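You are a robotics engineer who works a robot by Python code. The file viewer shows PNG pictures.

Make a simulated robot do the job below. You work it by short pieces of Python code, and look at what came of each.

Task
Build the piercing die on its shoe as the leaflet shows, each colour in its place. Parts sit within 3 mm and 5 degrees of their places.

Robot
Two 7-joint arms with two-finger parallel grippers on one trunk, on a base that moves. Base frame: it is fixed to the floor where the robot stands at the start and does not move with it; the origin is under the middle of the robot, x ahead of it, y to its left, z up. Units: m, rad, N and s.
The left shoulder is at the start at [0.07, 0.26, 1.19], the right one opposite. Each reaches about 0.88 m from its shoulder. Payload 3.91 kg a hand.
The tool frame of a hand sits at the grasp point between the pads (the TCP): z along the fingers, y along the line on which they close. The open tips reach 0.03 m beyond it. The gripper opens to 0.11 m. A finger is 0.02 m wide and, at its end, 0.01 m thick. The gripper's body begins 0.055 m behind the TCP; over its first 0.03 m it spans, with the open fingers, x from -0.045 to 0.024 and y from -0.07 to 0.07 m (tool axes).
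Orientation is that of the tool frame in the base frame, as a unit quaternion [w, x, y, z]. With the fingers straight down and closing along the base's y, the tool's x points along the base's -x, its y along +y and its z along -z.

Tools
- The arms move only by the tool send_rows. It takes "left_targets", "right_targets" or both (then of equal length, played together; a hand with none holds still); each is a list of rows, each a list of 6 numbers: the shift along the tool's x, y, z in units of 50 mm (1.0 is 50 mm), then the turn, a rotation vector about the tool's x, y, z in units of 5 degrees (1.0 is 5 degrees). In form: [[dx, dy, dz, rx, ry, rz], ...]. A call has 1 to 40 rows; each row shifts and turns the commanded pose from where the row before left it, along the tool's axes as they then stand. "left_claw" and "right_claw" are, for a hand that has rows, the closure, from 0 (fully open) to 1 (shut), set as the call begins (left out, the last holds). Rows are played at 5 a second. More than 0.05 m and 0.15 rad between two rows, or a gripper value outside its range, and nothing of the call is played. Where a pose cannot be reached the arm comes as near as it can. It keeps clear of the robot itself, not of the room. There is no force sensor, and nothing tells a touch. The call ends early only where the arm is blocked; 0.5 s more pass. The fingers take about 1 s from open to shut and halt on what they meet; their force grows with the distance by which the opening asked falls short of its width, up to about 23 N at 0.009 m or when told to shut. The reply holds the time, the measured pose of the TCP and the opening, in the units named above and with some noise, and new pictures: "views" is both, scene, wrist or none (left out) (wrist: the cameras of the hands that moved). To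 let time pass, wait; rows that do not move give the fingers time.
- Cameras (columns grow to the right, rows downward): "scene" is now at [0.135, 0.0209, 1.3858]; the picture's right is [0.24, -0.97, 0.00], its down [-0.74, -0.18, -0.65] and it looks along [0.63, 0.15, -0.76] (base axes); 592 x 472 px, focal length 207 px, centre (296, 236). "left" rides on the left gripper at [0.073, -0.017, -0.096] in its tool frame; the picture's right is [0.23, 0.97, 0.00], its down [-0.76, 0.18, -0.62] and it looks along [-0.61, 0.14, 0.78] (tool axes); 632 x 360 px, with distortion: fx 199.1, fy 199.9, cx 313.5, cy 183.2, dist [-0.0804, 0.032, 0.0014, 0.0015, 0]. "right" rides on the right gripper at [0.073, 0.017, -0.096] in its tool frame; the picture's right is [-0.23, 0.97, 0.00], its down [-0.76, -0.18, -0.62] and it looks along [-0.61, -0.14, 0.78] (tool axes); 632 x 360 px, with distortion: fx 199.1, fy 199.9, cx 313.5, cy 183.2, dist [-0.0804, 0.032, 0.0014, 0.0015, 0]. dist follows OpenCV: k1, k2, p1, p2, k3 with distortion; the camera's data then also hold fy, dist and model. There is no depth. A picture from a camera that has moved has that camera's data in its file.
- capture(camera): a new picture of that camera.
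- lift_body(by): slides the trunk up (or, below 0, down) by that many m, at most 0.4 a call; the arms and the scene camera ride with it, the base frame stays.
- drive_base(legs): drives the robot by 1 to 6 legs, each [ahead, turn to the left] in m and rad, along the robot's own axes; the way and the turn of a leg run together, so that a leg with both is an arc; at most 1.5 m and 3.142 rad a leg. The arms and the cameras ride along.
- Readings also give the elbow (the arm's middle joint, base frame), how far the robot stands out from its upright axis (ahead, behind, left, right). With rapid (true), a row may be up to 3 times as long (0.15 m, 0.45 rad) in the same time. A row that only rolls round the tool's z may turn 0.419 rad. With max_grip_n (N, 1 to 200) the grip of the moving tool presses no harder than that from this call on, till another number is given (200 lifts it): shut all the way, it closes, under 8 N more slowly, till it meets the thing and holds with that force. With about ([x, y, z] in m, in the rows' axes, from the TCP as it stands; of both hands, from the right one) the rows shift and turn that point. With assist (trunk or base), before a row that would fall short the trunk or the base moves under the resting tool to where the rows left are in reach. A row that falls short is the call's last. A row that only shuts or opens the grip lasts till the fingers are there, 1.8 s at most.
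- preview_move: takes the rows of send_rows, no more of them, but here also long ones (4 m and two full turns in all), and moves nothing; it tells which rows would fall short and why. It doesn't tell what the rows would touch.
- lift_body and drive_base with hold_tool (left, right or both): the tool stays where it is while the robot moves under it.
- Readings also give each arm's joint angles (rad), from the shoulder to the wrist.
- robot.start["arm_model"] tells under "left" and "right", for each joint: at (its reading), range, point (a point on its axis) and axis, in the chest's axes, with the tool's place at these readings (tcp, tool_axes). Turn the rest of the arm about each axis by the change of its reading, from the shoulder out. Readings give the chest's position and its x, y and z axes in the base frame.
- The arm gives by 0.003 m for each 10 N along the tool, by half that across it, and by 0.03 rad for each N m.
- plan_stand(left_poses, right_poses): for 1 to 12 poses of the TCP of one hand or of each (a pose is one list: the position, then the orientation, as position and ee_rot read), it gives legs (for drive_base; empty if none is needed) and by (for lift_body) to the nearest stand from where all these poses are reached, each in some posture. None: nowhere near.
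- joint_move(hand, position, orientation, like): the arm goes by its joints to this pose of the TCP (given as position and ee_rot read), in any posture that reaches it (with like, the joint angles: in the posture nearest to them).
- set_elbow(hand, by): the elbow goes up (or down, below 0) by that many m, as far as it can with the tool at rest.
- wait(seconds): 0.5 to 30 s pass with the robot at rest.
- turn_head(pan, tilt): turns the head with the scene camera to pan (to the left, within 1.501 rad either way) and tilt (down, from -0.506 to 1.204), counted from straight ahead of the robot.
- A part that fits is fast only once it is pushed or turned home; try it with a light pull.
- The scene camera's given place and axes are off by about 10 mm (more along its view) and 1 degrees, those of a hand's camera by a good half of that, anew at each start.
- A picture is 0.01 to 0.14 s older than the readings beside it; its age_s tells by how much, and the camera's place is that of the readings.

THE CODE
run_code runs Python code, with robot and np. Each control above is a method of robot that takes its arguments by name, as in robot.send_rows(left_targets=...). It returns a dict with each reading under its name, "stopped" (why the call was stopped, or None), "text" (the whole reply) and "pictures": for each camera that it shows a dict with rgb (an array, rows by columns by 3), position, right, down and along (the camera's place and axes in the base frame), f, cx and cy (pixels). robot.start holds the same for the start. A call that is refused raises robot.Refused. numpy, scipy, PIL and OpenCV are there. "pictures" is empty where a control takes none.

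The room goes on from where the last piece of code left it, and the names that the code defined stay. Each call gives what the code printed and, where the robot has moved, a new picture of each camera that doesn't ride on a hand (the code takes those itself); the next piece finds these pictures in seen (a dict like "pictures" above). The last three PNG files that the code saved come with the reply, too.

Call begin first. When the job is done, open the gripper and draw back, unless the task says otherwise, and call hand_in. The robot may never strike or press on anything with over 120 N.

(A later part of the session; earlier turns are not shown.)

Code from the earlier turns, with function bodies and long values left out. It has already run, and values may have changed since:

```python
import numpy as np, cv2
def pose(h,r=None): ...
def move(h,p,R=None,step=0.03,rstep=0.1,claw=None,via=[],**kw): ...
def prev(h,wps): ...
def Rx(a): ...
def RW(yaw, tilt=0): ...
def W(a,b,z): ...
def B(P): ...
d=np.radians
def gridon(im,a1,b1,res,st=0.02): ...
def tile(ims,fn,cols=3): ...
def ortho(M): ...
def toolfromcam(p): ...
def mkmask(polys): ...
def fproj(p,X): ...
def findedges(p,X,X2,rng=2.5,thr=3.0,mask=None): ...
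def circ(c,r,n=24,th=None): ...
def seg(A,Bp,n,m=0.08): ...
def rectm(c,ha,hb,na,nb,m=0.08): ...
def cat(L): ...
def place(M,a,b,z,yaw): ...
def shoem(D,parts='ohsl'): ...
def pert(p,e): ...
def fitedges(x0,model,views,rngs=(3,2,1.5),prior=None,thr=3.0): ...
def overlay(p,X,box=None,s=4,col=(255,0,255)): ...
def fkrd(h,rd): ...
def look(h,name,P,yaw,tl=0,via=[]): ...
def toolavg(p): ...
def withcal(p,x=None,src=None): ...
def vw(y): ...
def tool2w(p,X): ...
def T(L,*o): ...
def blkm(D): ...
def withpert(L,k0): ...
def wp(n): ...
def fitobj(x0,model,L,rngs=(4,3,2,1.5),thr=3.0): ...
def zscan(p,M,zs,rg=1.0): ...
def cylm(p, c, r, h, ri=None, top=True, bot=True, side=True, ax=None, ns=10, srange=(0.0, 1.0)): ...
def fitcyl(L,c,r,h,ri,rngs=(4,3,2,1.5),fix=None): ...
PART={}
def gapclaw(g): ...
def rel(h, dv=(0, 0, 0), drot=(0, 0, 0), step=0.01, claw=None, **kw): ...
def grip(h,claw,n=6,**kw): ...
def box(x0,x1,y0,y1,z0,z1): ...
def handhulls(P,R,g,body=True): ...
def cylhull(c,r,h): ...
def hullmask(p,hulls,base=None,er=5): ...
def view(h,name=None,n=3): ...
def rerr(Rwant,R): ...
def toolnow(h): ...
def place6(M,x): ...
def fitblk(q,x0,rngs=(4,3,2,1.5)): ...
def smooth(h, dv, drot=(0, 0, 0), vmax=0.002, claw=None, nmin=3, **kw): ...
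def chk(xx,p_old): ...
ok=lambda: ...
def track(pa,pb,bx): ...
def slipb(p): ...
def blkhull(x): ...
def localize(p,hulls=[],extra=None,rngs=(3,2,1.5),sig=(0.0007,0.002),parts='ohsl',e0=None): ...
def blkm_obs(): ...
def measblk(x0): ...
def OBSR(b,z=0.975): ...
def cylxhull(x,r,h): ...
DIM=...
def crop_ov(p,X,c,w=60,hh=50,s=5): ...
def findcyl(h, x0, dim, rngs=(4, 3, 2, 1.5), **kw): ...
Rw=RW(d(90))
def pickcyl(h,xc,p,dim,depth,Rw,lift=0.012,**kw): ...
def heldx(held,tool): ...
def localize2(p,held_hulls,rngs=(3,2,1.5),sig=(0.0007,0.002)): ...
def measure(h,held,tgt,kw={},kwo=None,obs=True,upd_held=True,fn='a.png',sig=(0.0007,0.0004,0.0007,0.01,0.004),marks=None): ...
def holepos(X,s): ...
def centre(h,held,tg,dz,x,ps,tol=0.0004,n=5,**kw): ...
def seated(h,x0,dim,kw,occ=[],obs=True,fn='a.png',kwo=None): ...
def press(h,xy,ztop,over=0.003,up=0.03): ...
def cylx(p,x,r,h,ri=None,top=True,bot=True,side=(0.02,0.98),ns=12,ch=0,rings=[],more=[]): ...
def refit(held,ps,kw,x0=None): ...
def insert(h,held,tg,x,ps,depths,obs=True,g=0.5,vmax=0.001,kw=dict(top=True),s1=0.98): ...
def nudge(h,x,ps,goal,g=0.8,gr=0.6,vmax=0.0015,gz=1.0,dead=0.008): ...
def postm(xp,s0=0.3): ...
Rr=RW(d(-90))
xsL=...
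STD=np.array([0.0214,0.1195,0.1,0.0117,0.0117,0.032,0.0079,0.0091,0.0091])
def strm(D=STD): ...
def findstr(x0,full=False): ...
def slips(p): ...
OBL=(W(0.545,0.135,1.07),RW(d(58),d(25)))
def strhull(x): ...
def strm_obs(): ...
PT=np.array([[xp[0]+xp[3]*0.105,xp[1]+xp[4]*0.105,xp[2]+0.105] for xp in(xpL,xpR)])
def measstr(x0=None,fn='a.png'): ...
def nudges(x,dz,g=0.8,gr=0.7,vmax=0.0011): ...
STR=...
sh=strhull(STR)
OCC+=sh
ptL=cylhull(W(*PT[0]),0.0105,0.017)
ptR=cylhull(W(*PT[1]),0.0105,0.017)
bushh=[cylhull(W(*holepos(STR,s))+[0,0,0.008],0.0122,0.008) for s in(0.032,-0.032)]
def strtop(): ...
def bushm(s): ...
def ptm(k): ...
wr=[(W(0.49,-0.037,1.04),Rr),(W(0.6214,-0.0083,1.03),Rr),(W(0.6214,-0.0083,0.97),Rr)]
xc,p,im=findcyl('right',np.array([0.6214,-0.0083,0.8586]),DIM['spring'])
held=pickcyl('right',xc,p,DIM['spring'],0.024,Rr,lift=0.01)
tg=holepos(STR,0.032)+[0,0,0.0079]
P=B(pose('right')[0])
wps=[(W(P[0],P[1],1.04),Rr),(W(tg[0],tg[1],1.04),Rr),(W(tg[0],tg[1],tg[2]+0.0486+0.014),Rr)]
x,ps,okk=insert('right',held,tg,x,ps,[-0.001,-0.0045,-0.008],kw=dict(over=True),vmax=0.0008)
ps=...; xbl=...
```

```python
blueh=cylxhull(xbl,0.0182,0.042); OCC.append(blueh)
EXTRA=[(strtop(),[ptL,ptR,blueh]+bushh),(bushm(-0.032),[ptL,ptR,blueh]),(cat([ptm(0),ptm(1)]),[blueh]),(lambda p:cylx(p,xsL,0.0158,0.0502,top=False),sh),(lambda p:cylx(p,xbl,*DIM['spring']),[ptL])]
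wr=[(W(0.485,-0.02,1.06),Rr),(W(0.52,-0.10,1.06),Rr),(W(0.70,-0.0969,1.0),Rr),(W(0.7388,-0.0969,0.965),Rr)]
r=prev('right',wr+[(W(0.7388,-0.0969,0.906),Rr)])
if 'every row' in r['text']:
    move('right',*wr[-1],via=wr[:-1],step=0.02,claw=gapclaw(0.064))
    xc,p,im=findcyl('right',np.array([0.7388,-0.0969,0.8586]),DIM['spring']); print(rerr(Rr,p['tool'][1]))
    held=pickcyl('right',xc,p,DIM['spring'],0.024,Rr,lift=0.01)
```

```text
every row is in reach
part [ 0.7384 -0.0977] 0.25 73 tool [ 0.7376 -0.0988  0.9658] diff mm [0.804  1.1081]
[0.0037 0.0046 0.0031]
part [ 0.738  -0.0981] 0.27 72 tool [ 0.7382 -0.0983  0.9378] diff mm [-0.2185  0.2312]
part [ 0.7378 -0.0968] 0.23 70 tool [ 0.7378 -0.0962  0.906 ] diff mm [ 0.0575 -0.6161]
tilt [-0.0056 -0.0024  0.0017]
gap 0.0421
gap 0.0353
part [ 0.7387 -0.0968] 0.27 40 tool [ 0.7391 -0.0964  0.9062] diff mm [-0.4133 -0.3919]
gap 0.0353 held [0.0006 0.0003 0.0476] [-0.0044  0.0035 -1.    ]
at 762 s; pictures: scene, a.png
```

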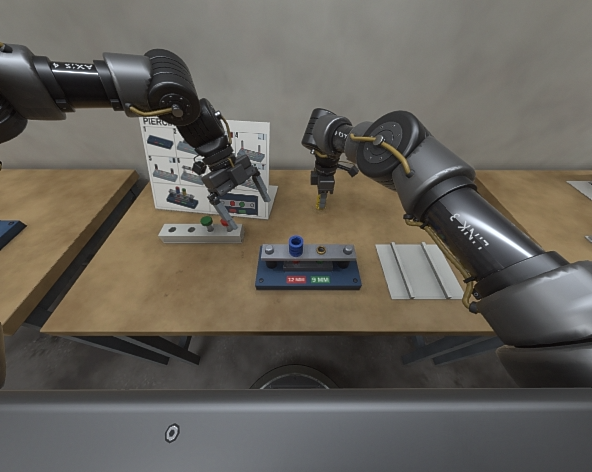

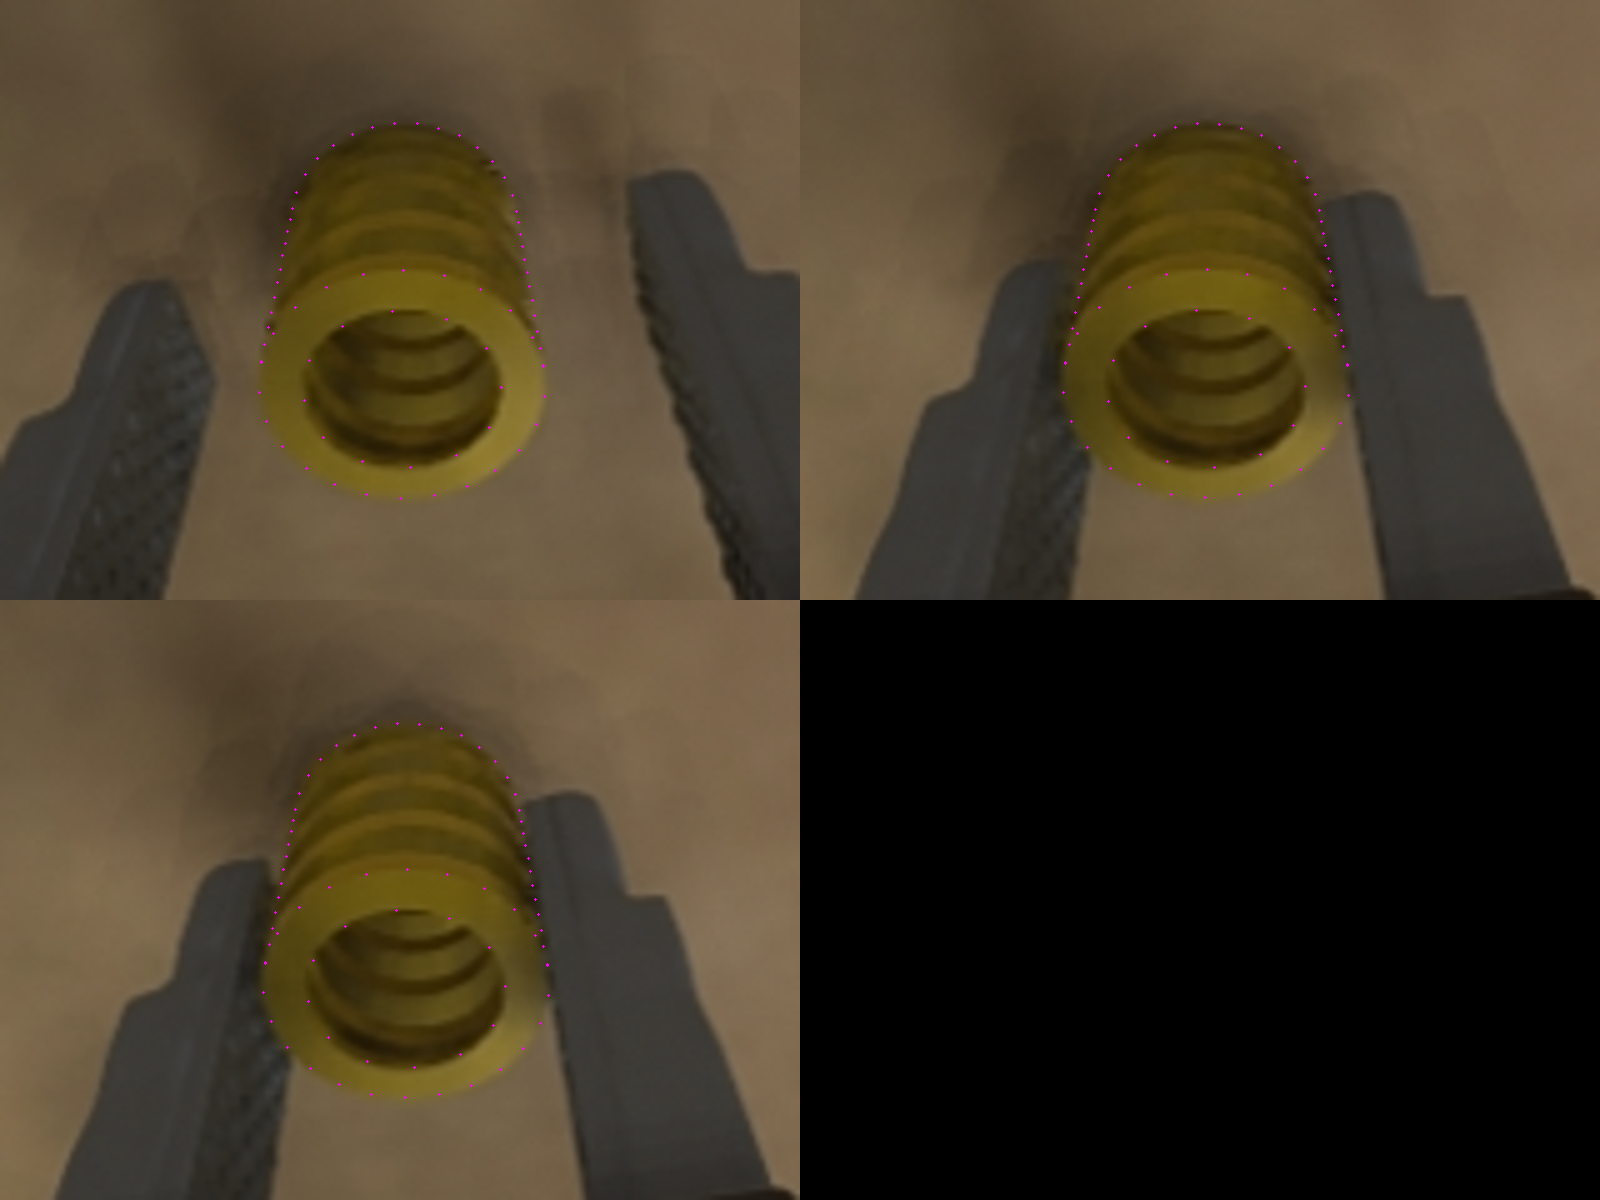

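```python
tg=holepos(STR,-0.032)+[-0.0002,0,0.0079]; print(tg)
P=B(pose('right')[0])
wps=[(W(P[0]-0.01,P[1],0.96),Rr),(W(0.62,-0.075,1.04),Rr),(W(tg[0],tg[1],1.04),Rr),(W(tg[0],tg[1],tg[2]+0.0476+0.014),Rr)]
move('right',*wps[-1],via=wps[:-1],step=0.01)
move('left',W(0.575,0.05,1.045),RW(d(50),d(27)),step=0.015)
held['occ']=[blueh]
x,x0,ps=measure('right',held,tg,sig=(0.001,0.0007,0.001,0.01,0.005),fn='b.png')
x,ps=centre('right',held,tg,0.003,x,ps,tol=0.0004,n=5)
```

```text
[ 0.4807 -0.0686  0.9603]
loc [(0.19, 182, array([ 0.5, -0.9,  0.4])), (0.27, 281, array([ 1.2,  0.5, -0.2]))]
  part off mm [-0.02 -0.63 14.63] slope [-2.4  2.3] | by grip [-0.13 -0.84 14.39] [-2.4  9.6] rms 0.31 53 gap 0.0353
loc [(0.2, 170, array([-0.2, -0.4,  0.7])), (0.26, 260, array([ 1.3,  0.6, -0.4]))]
  part off mm [-0.31  1.4   2.4 ] slope [-2.   2.2] | by grip [-0.35  1.11  2.28] [-2.1  8.9] rms 0.32 49 gap 0.0353
loc [(0.2, 170, array([ 0.1, -0.3, -0.1])), (0.27, 262, array([ 1.3,  0.6, -0.3]))]
  part off mm [-0.05  0.19  2.46] slope [-2.6  2.9] | by grip [-0.04  0.33  1.77] [-2.5  8.9] rms 0.31 53 gap 0.0353
at 777 s; pictures: scene, b.png, a.png
```

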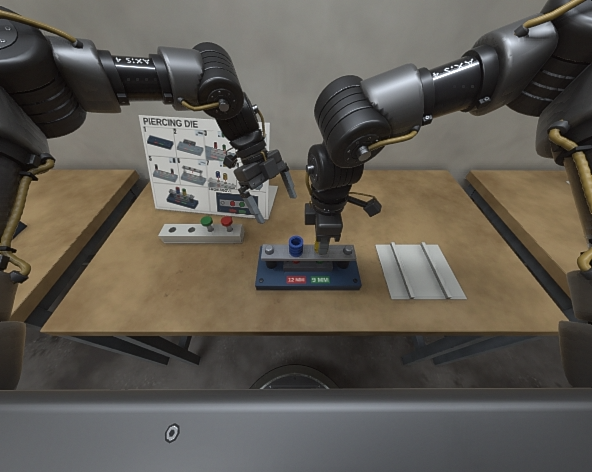

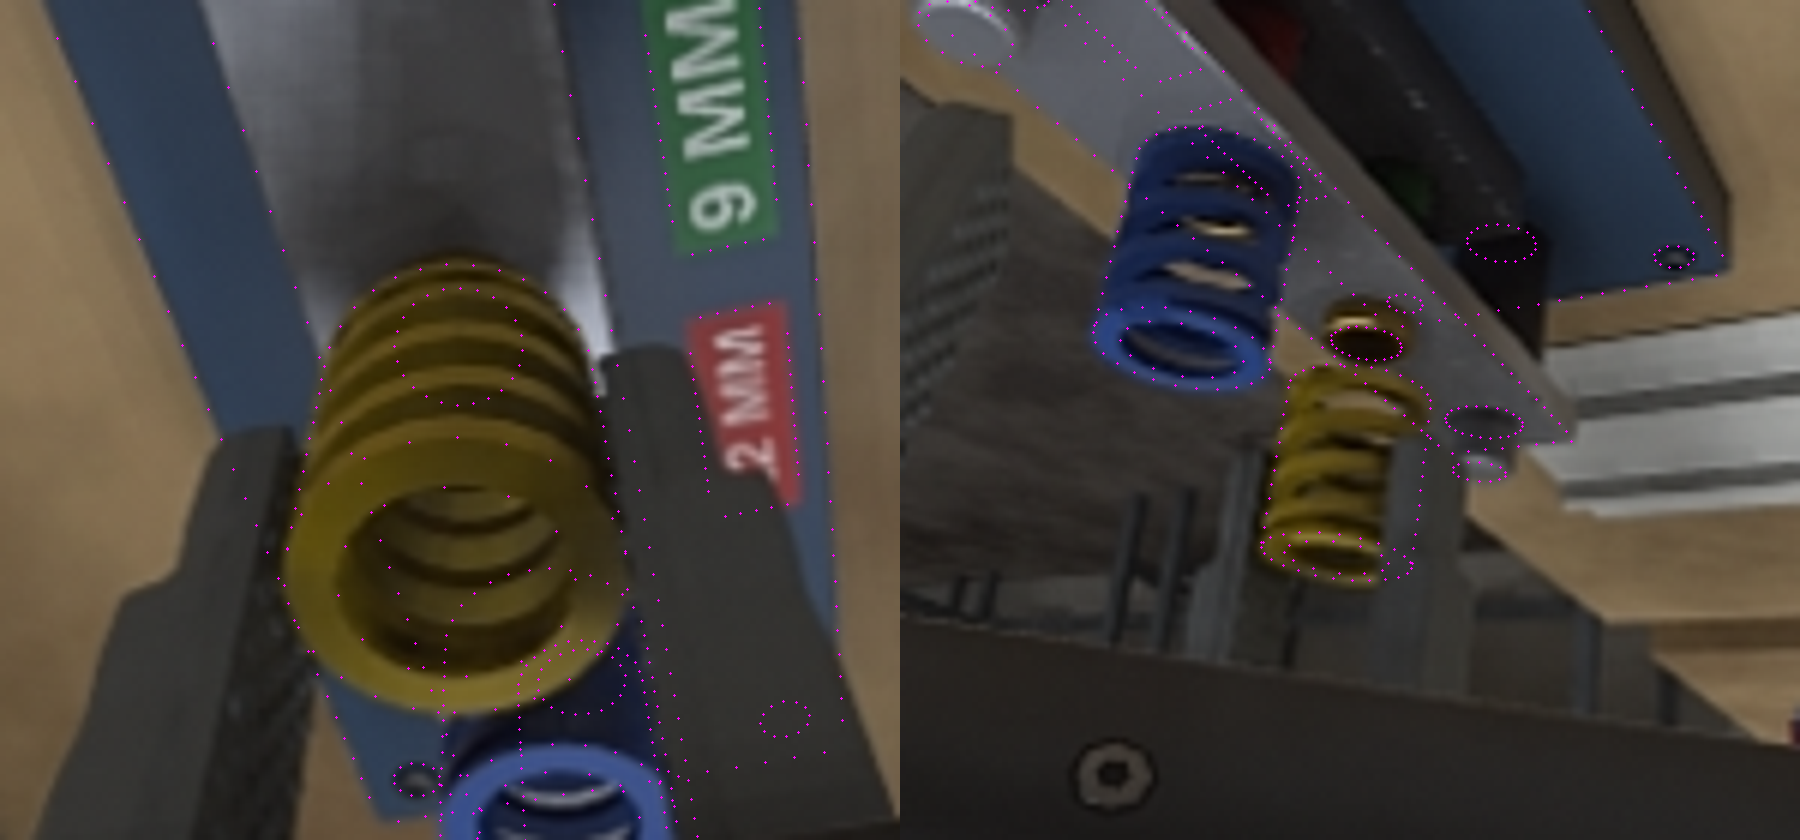

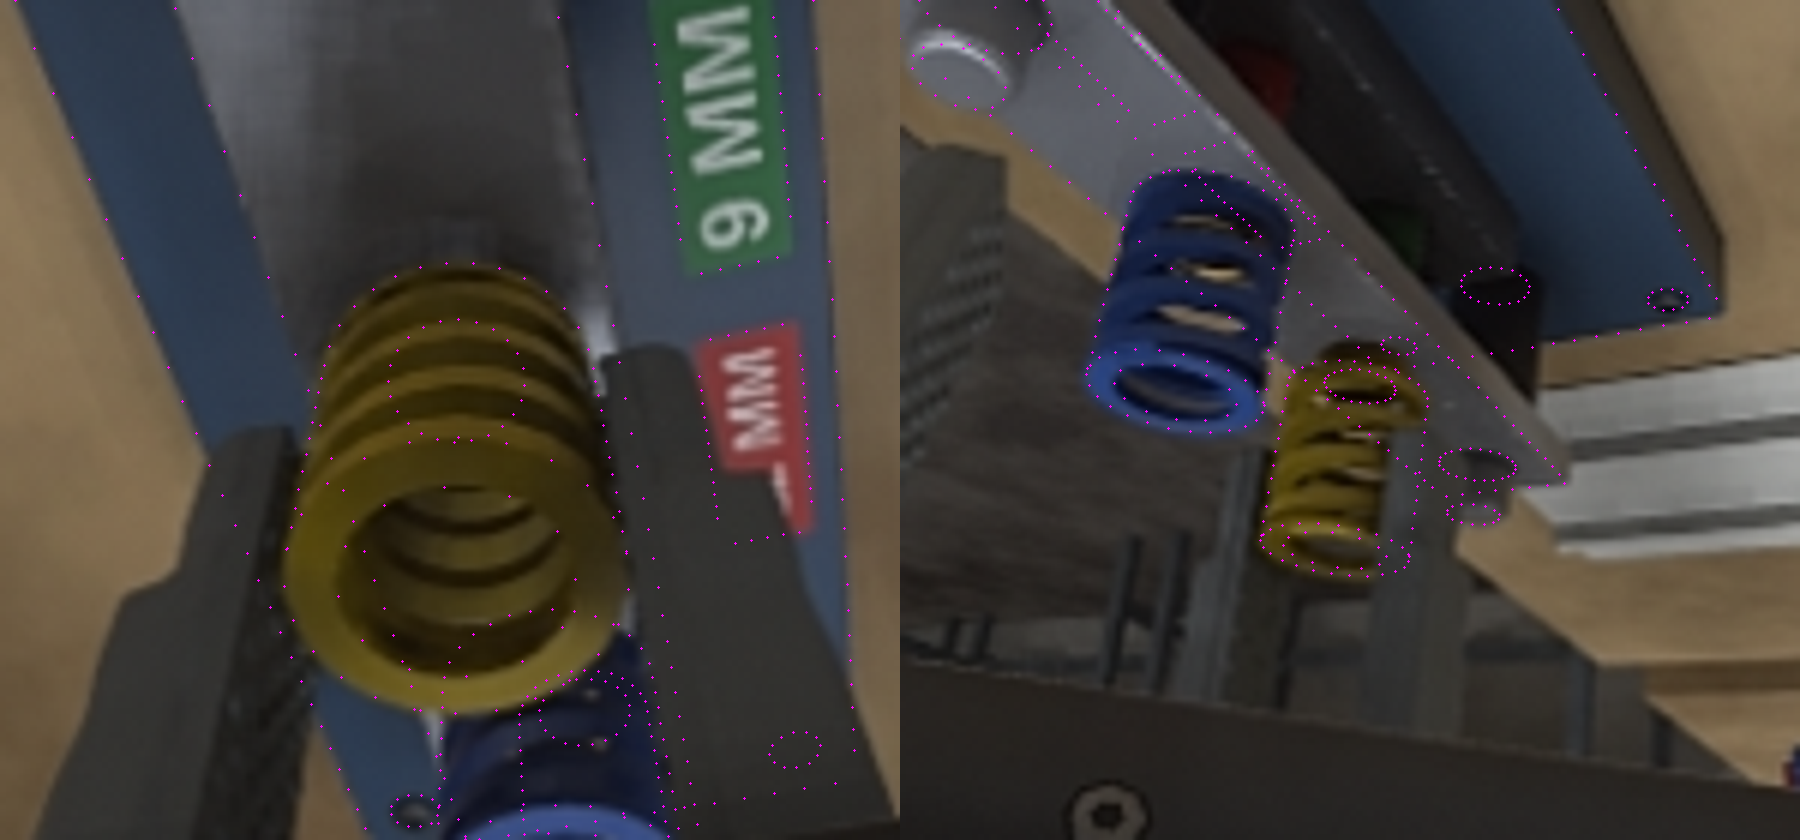

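```python
x,ps,okk=insert('right',held,tg,x,ps,[-0.001,-0.0045,-0.008],kw=dict(over=True),vmax=0.0008)
if x[2]-tg[2]<-0.0062:
    grip('right',gapclaw(0.064),5)
    rel('right',(0,0,0.045),step=0.008)
    xye,ps=seated('right',np.r_[tg[:2],STR[2],0,0],DIM['spring'],dict(),fn='b.png')
```

```text
loc [(0.2, 169, array([-0.,  0., -0.])), (0.27, 257, array([ 1.3,  0.5, -0.4]))]
  part off mm [ 0.11  0.35 -0.28] slope [-1.7  2.9] | by grip [ 0.09  0.44 -0.83] [-1.9  9.1] rms 0.32 52 gap 0.0353
loc [(0.21, 168, array([0. , 1.2, 0.9])), (0.26, 248, array([ 1.3,  0.5, -0.3]))]
  part off mm [ 0.24  0.33 -4.34] slope [-1.9  5.7] | by grip [ 0.18  0.5  -4.76] [-1.8  8.8] rms 0.31 51 gap 0.0353
loc [(0.23, 162, array([-0.3,  0.7,  0.1])), (0.26, 244, array([ 1.3,  0.5, -0.4]))]
  part off mm [ 0.26 -0.98 -7.19] slope [-2.6  4.8] | by grip [ 0.23 -0.73 -7.85] [-2.4  8.7] rms 0.29 51 gap 0.0353
gap 0.0641
loc [(0.2, 283, array([0.5, 0.1, 0.5])), (0.27, 269, array([ 1.3,  0.6, -0.4]))]
seated [ 0.4809 -0.0693  0.9528 -0.003  -0.0045] off mm [ 0.2 -0.7  0.4 -3.  -4.5] 0.25 147
at 790 s; pictures: scene, a.png, b.png
```

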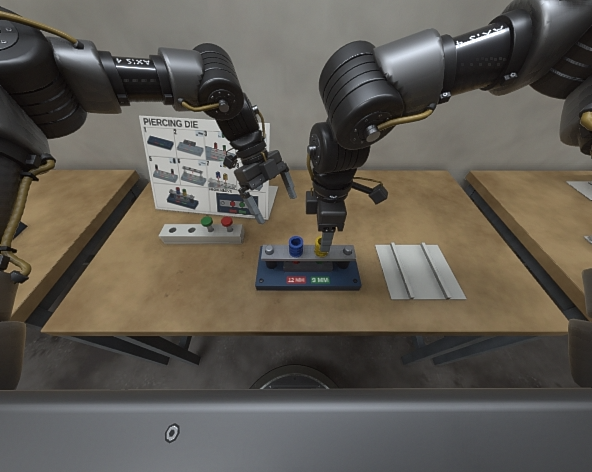

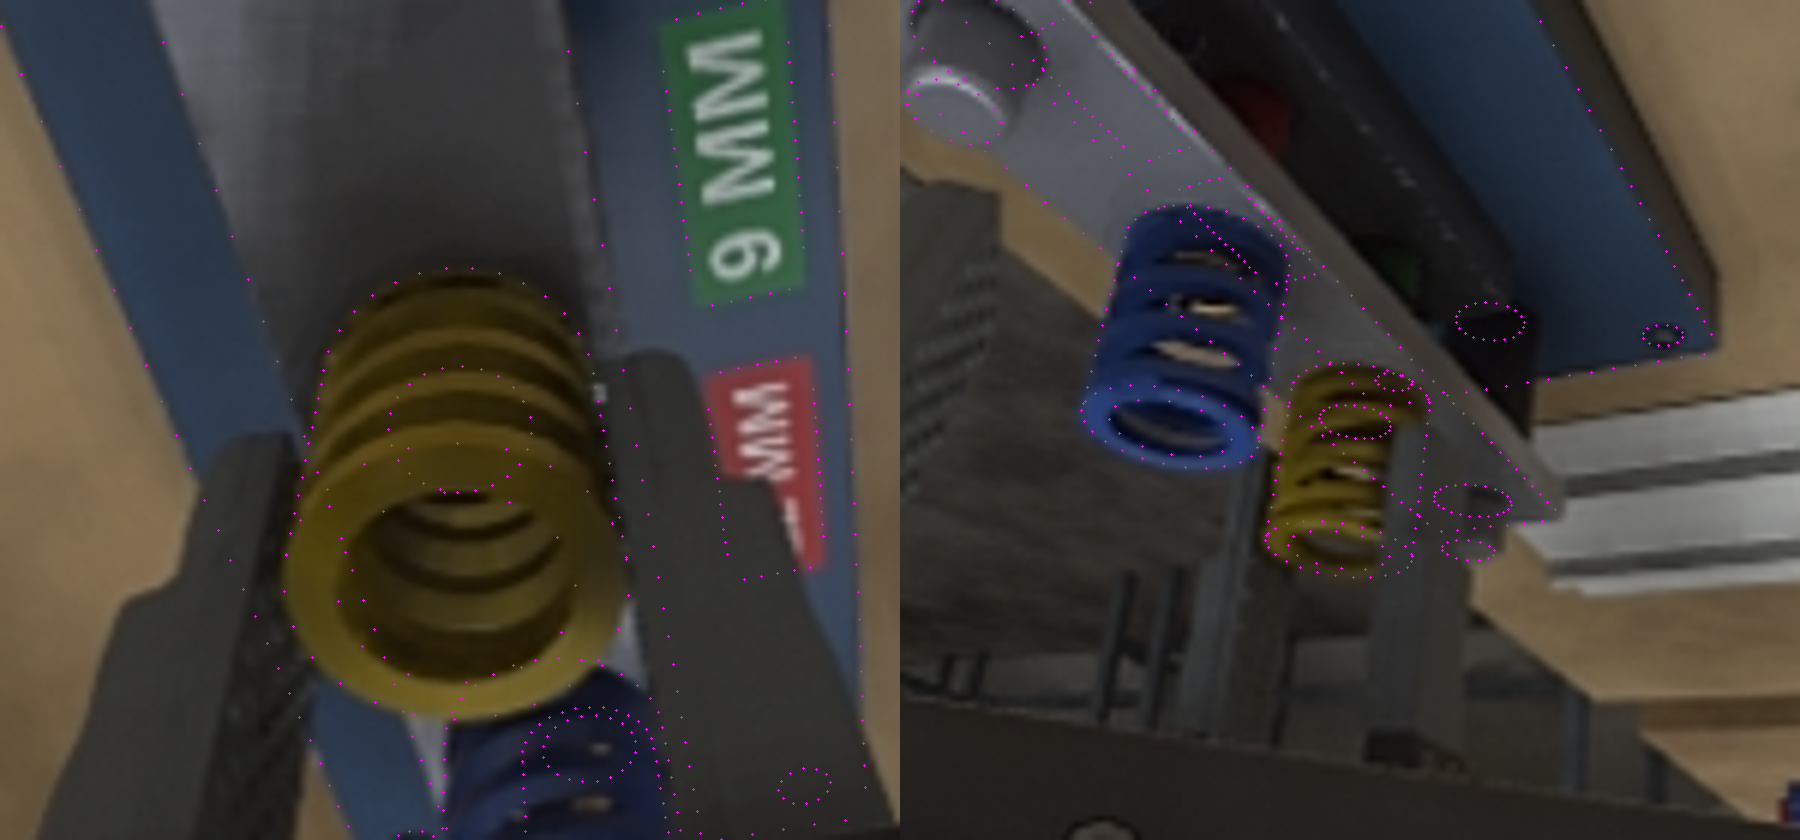

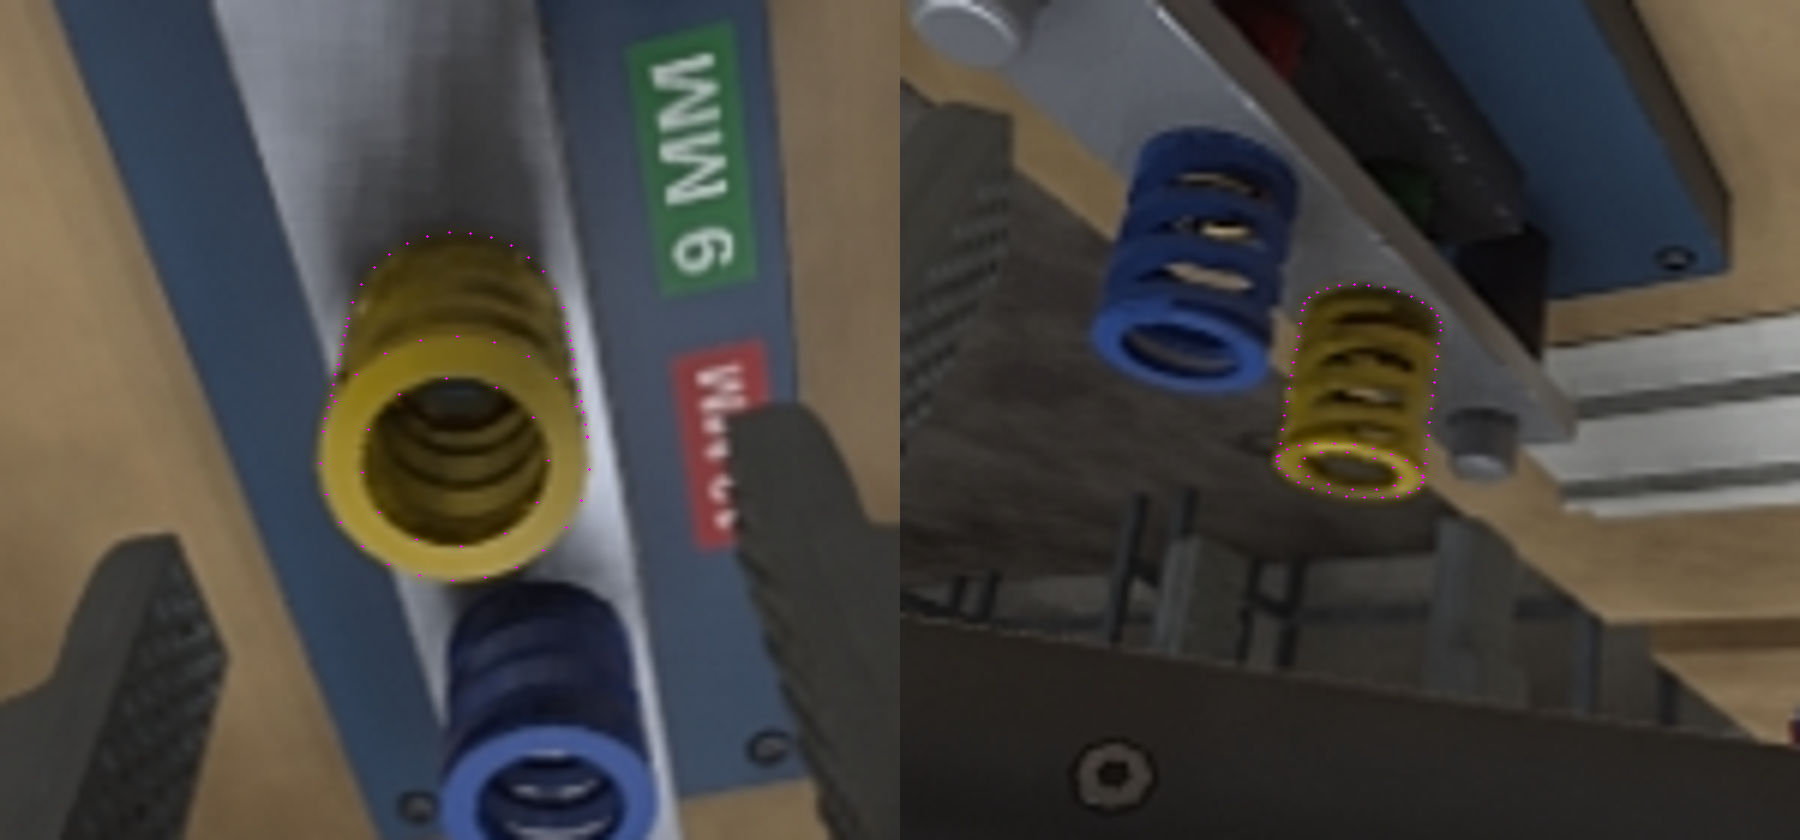

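```python
yelh=cylxhull(xye,0.0182,0.042); OCC.append(yelh)
move('right',W(0.565,-0.14,1.08),RW(d(-54),d(27)),via=[(W(0.485,-0.08,1.08),Rr),(W(0.52,-0.17,1.09),RW(d(-75),d(12)))],step=0.02,claw=0)
move('left',W(0.56,0.17,1.05),RW(d(70),d(15)),step=0.02)
PK=[]
for P,yaw,tl in [((0.57,0.21,1.02),110,20),((0.56,0.26,1.01),125,30),((0.603,0.263,1.0),90,0),((0.603,0.201,1.0),90,0)]:
    move('left',W(*P),RW(d(yaw),d(tl)),step=0.02); PK.append(view('left'))
tile([crop_ov(p,W(0,0,0)[None],W(0.602,0.232,0.925),75,70,5) for p in PK],'a.png',2)
```

```text
at 805 s; pictures: scene, a.png
```

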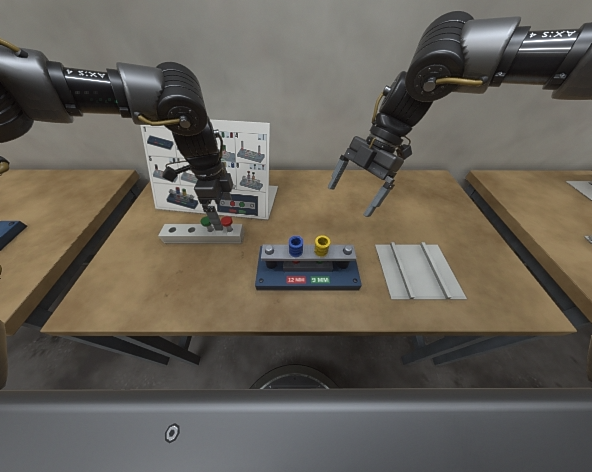

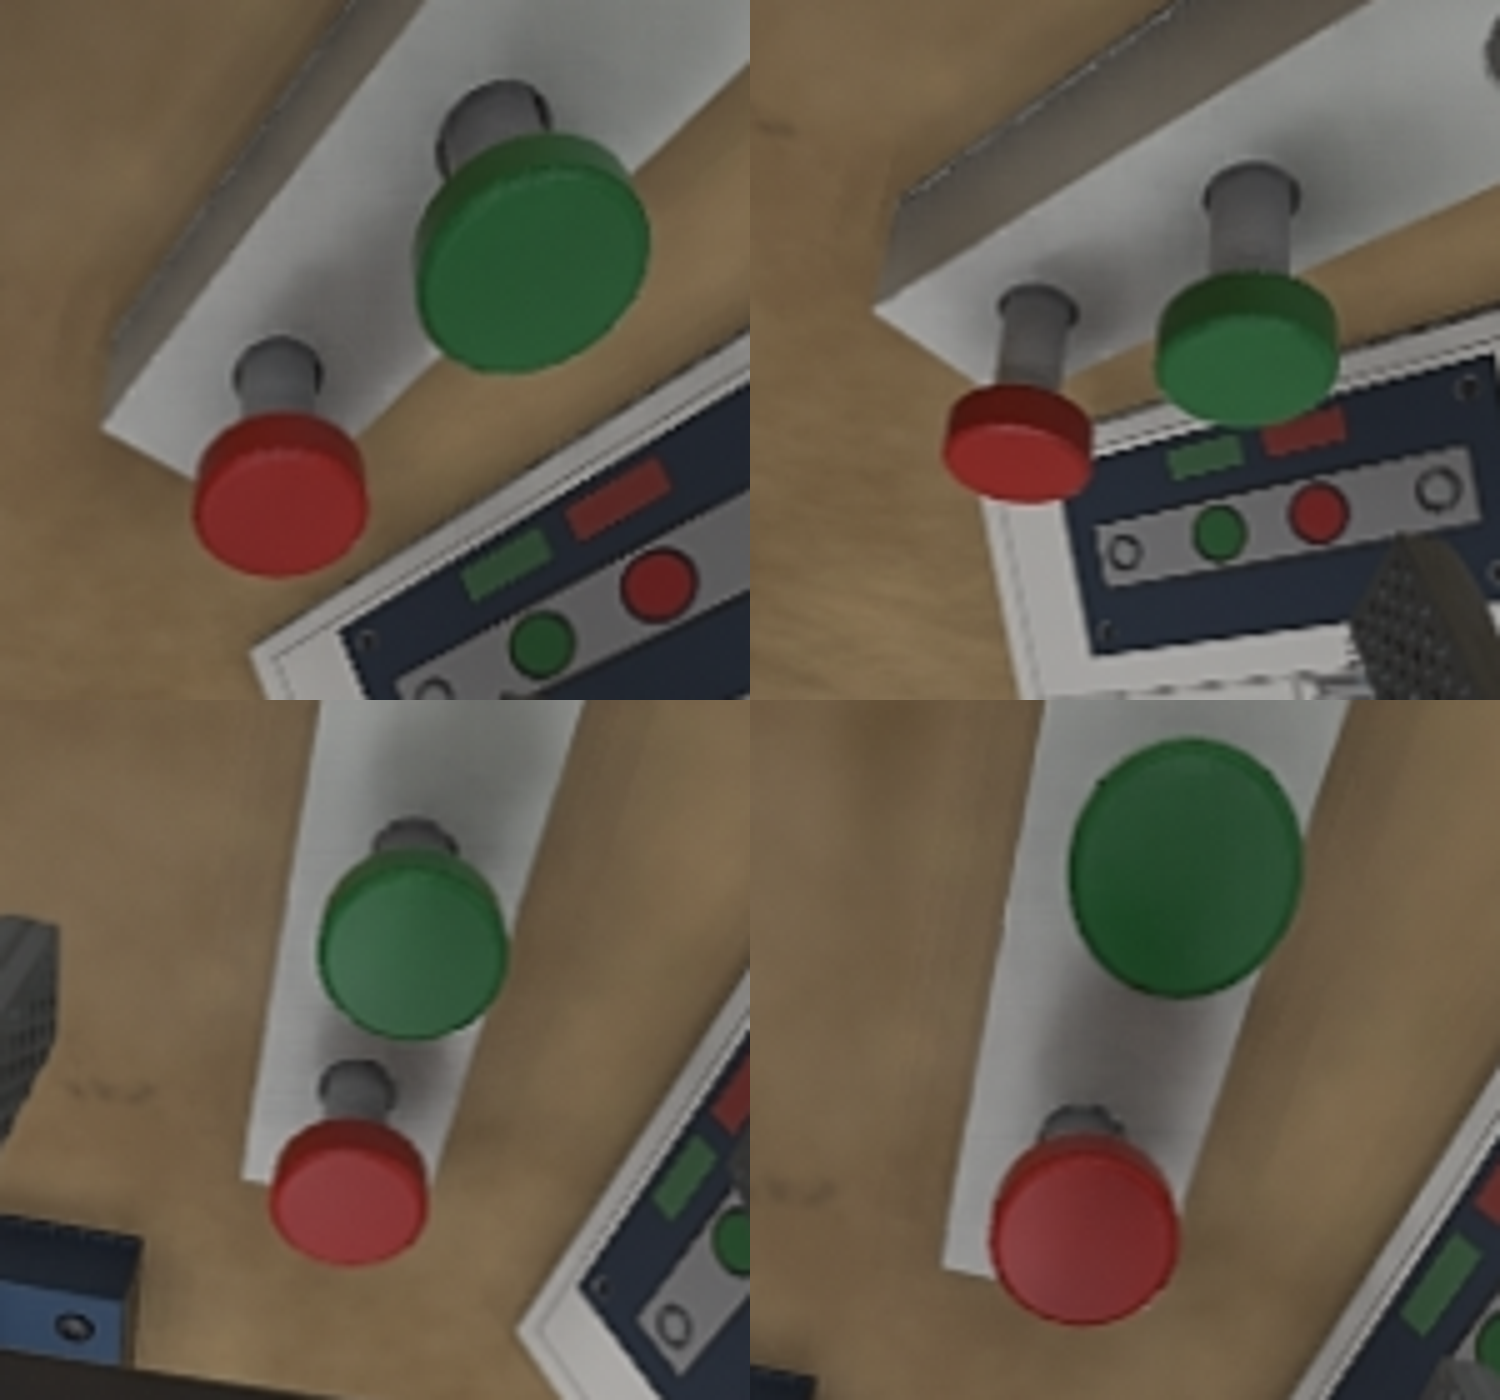

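```python
def headm(p,x,r,h,rs,sh0=None):
    # x: centre of the head's underside
    v=np.array(p['position'])-W(*x[:3]); D=np.hypot(v[0],v[1]); hid=(r-0.0)*v[2]/max(D-r,1e-3)
    more=[] if sh0 is None else [(rs,sh0[0],sh0[1],8)]
    return cylx(p,x,r,h-0.001,None,top=False,bot=True,side=(0.1,0.9),ns=3,rings=[(h-0.001,r,np.pi*0.55,np.pi*1.45),(h-0.001,r,np.pi*0.58,np.pi*1.42)],more=more)
ims=[]
for nm,c,L in (('predp',(0.602,0.2025),PK),('pgreen',(0.6015,0.263),PK[:3])):
    mdl=lambda x:[headm(p,np.r_[x[:3],0,0],x[3],x[4],x[5],(-0.028,-0.02) if k==1 else None) for k,p in enumerate(L)]
    x,rms,n=fitedges(np.r_[c,0.93,0.017,0.011,0.008],mdl,lambda x:L,rngs=(5,4,3,2,1.5)); print(nm,x,rms,n,'top',x[2]+x[4]); PART[nm]=x
    ims+=[crop_ov(p,M[0],W(*c,0.93),40,40,6) for p,M in list(zip(L,mdl(x)))[:3]]
tile(ims,'a.png',3)
```

```text
predp [0.601  0.2034 0.9329 0.0165 0.011  0.0081] 0.27067386343653266 208 top 0.943903447941021
pgreen [0.6013 0.263  0.9327 0.0166 0.0109 0.0087] 0.34179326076956174 153 top 0.9436662889447586
at 805 s; pictures: a.png
```

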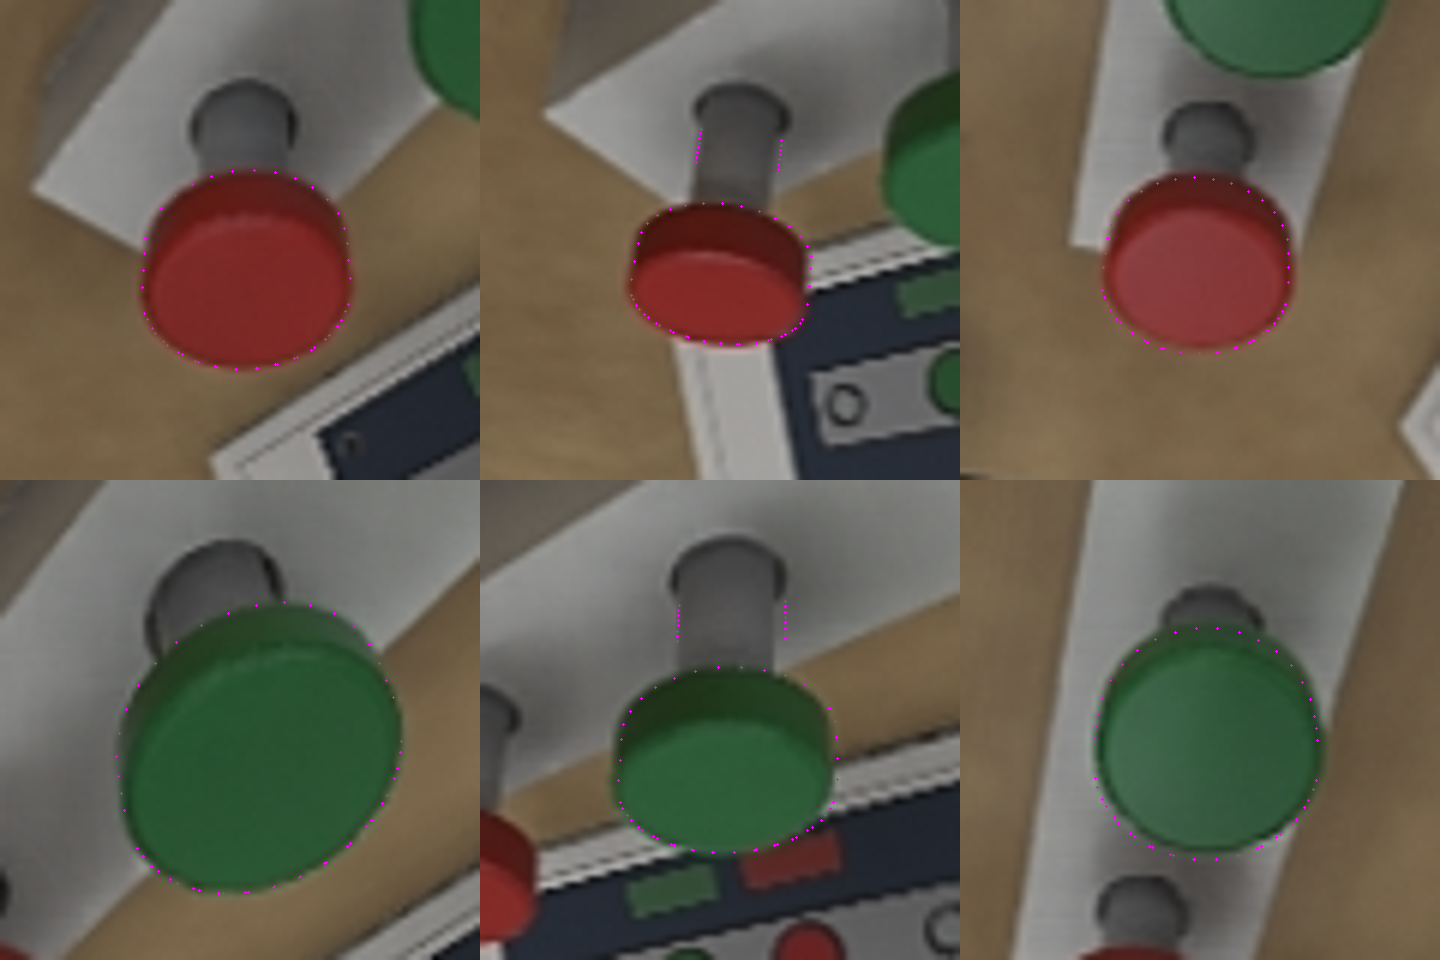

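```python
DIM['head']=(0.0165,0.0100,None)
kwh=dict(top=False,side=(0.1,0.9),ns=3,rings=[(0.010,0.0165,np.pi*0.55,np.pi*1.45),(0.010,0.0165,np.pi*0.58,np.pi*1.42)])
grip('left',gapclaw(0.06),5)
xc,p,im=findcyl('left',np.array([0.601,0.2034,0.9329]),DIM['head'],**kwh)
held=pickcyl('left',xc,p,DIM['head'],0.0103,Rw,lift=0.008,**kwh)
```

```text
gap 0.0604
part [0.6011 0.2029] 0.13 48 tool [0.601  0.201  1.0001] diff mm [0.0968 1.9827]
part [0.6006 0.2032] 0.15 48 tool [0.6012 0.2028 0.9798] diff mm [-0.5822  0.3459]
part [0.6022 0.2032] 0.16 48 tool [0.6024 0.2032 0.9626] diff mm [-0.2317  0.0725]
tilt [0.0038 0.0044 0.0018]
gap 0.0394
gap 0.0332
part [0.6016 0.204 ] 0.09 28 tool [0.6015 0.2039 0.9625] diff mm [0.1089 0.0498]
gap 0.0332 held [0.0002 0.     0.0296] [-0.0052  0.0036 -1.    ]
at 816 s; pictures: scene, a.png
```

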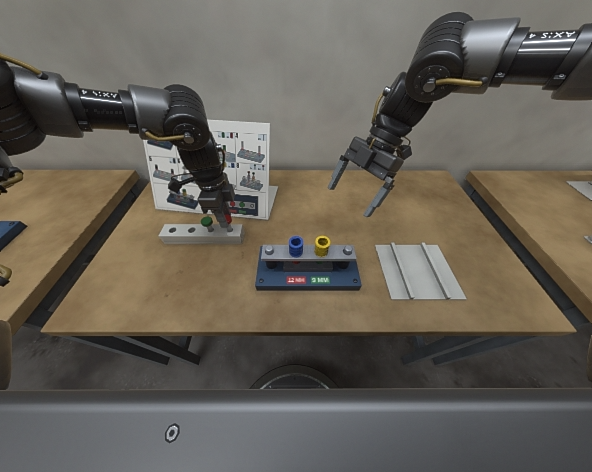

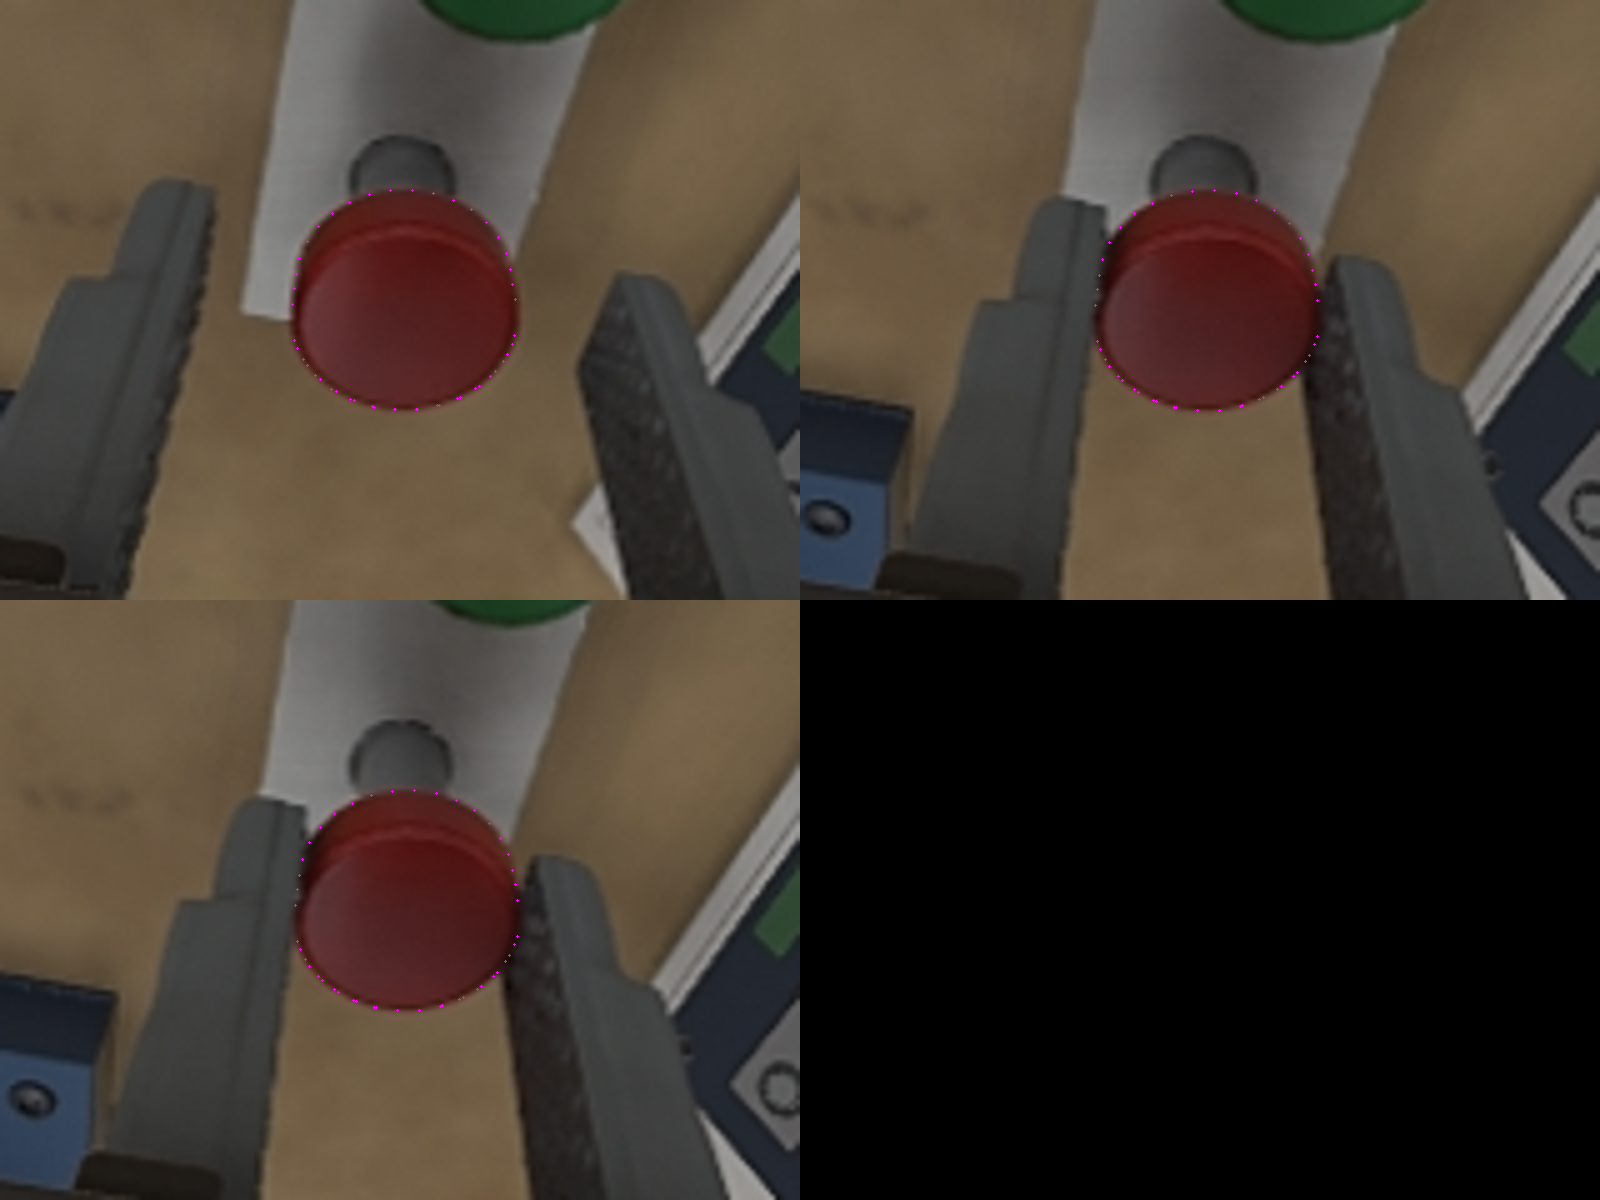

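```python
smooth('left',(0,0,0.04),vmax=0.002)
EXTRA=[(strtop(),[ptL,ptR,blueh,yelh]),(cat([ptm(0),ptm(1)]),[blueh,yelh]),(lambda p:cylx(p,xbl,*DIM['spring']),[ptL,ptR,yelh]),(lambda p:cylx(p,xye,*DIM['spring']),[ptL,ptR,blueh])]
tg=holepos(STR,0.032)+[-0.0002,0,0.0079]; print(tg)
P=B(pose('left')[0])
wps=[(W(P[0],P[1],1.125),Rw),(W(tg[0],tg[1],1.125),Rw),(W(tg[0],tg[1],1.115),Rw)]
r=prev('left',wps)
if 'every row' in r['text']:
    move('left',*wps[-1],via=wps[:-1],step=0.008)
    move('right',W(0.57,-0.125,1.075),RW(d(-52),d(30)),step=0.015)
    pl=view('left'); xh=heldx(held,pl['tool']); hl=[cylxhull(xh-[0,0,0.07,0,0],0.017,0.082)]
    pl=localize2(pl,hl); pr=localize2(view('right'),hl); xh=heldx(held,pl['tool']); print(xh,pl['loc'],pr['loc'])
    tile([crop_ov(q,cylx(q,xh,*DIM['head'],**kwh,more=[(0.008,-0.067,0,12)])[0],W(*xh[:2],xh[2]-0.05),60,65,7) for q in (pl,pr)],'a.png',2)
```

```text
[ 0.481  -0.0046  0.9603]
every row is in reach
[ 0.4821 -0.0038  1.0851  0.0017 -0.0107] (0.21, 254, array([ 0.5,  0.7, -0.7])) (0.23, 282, array([ 0.4, -1.1, -0.1]))
at 833 s; pictures: scene, a.png
```

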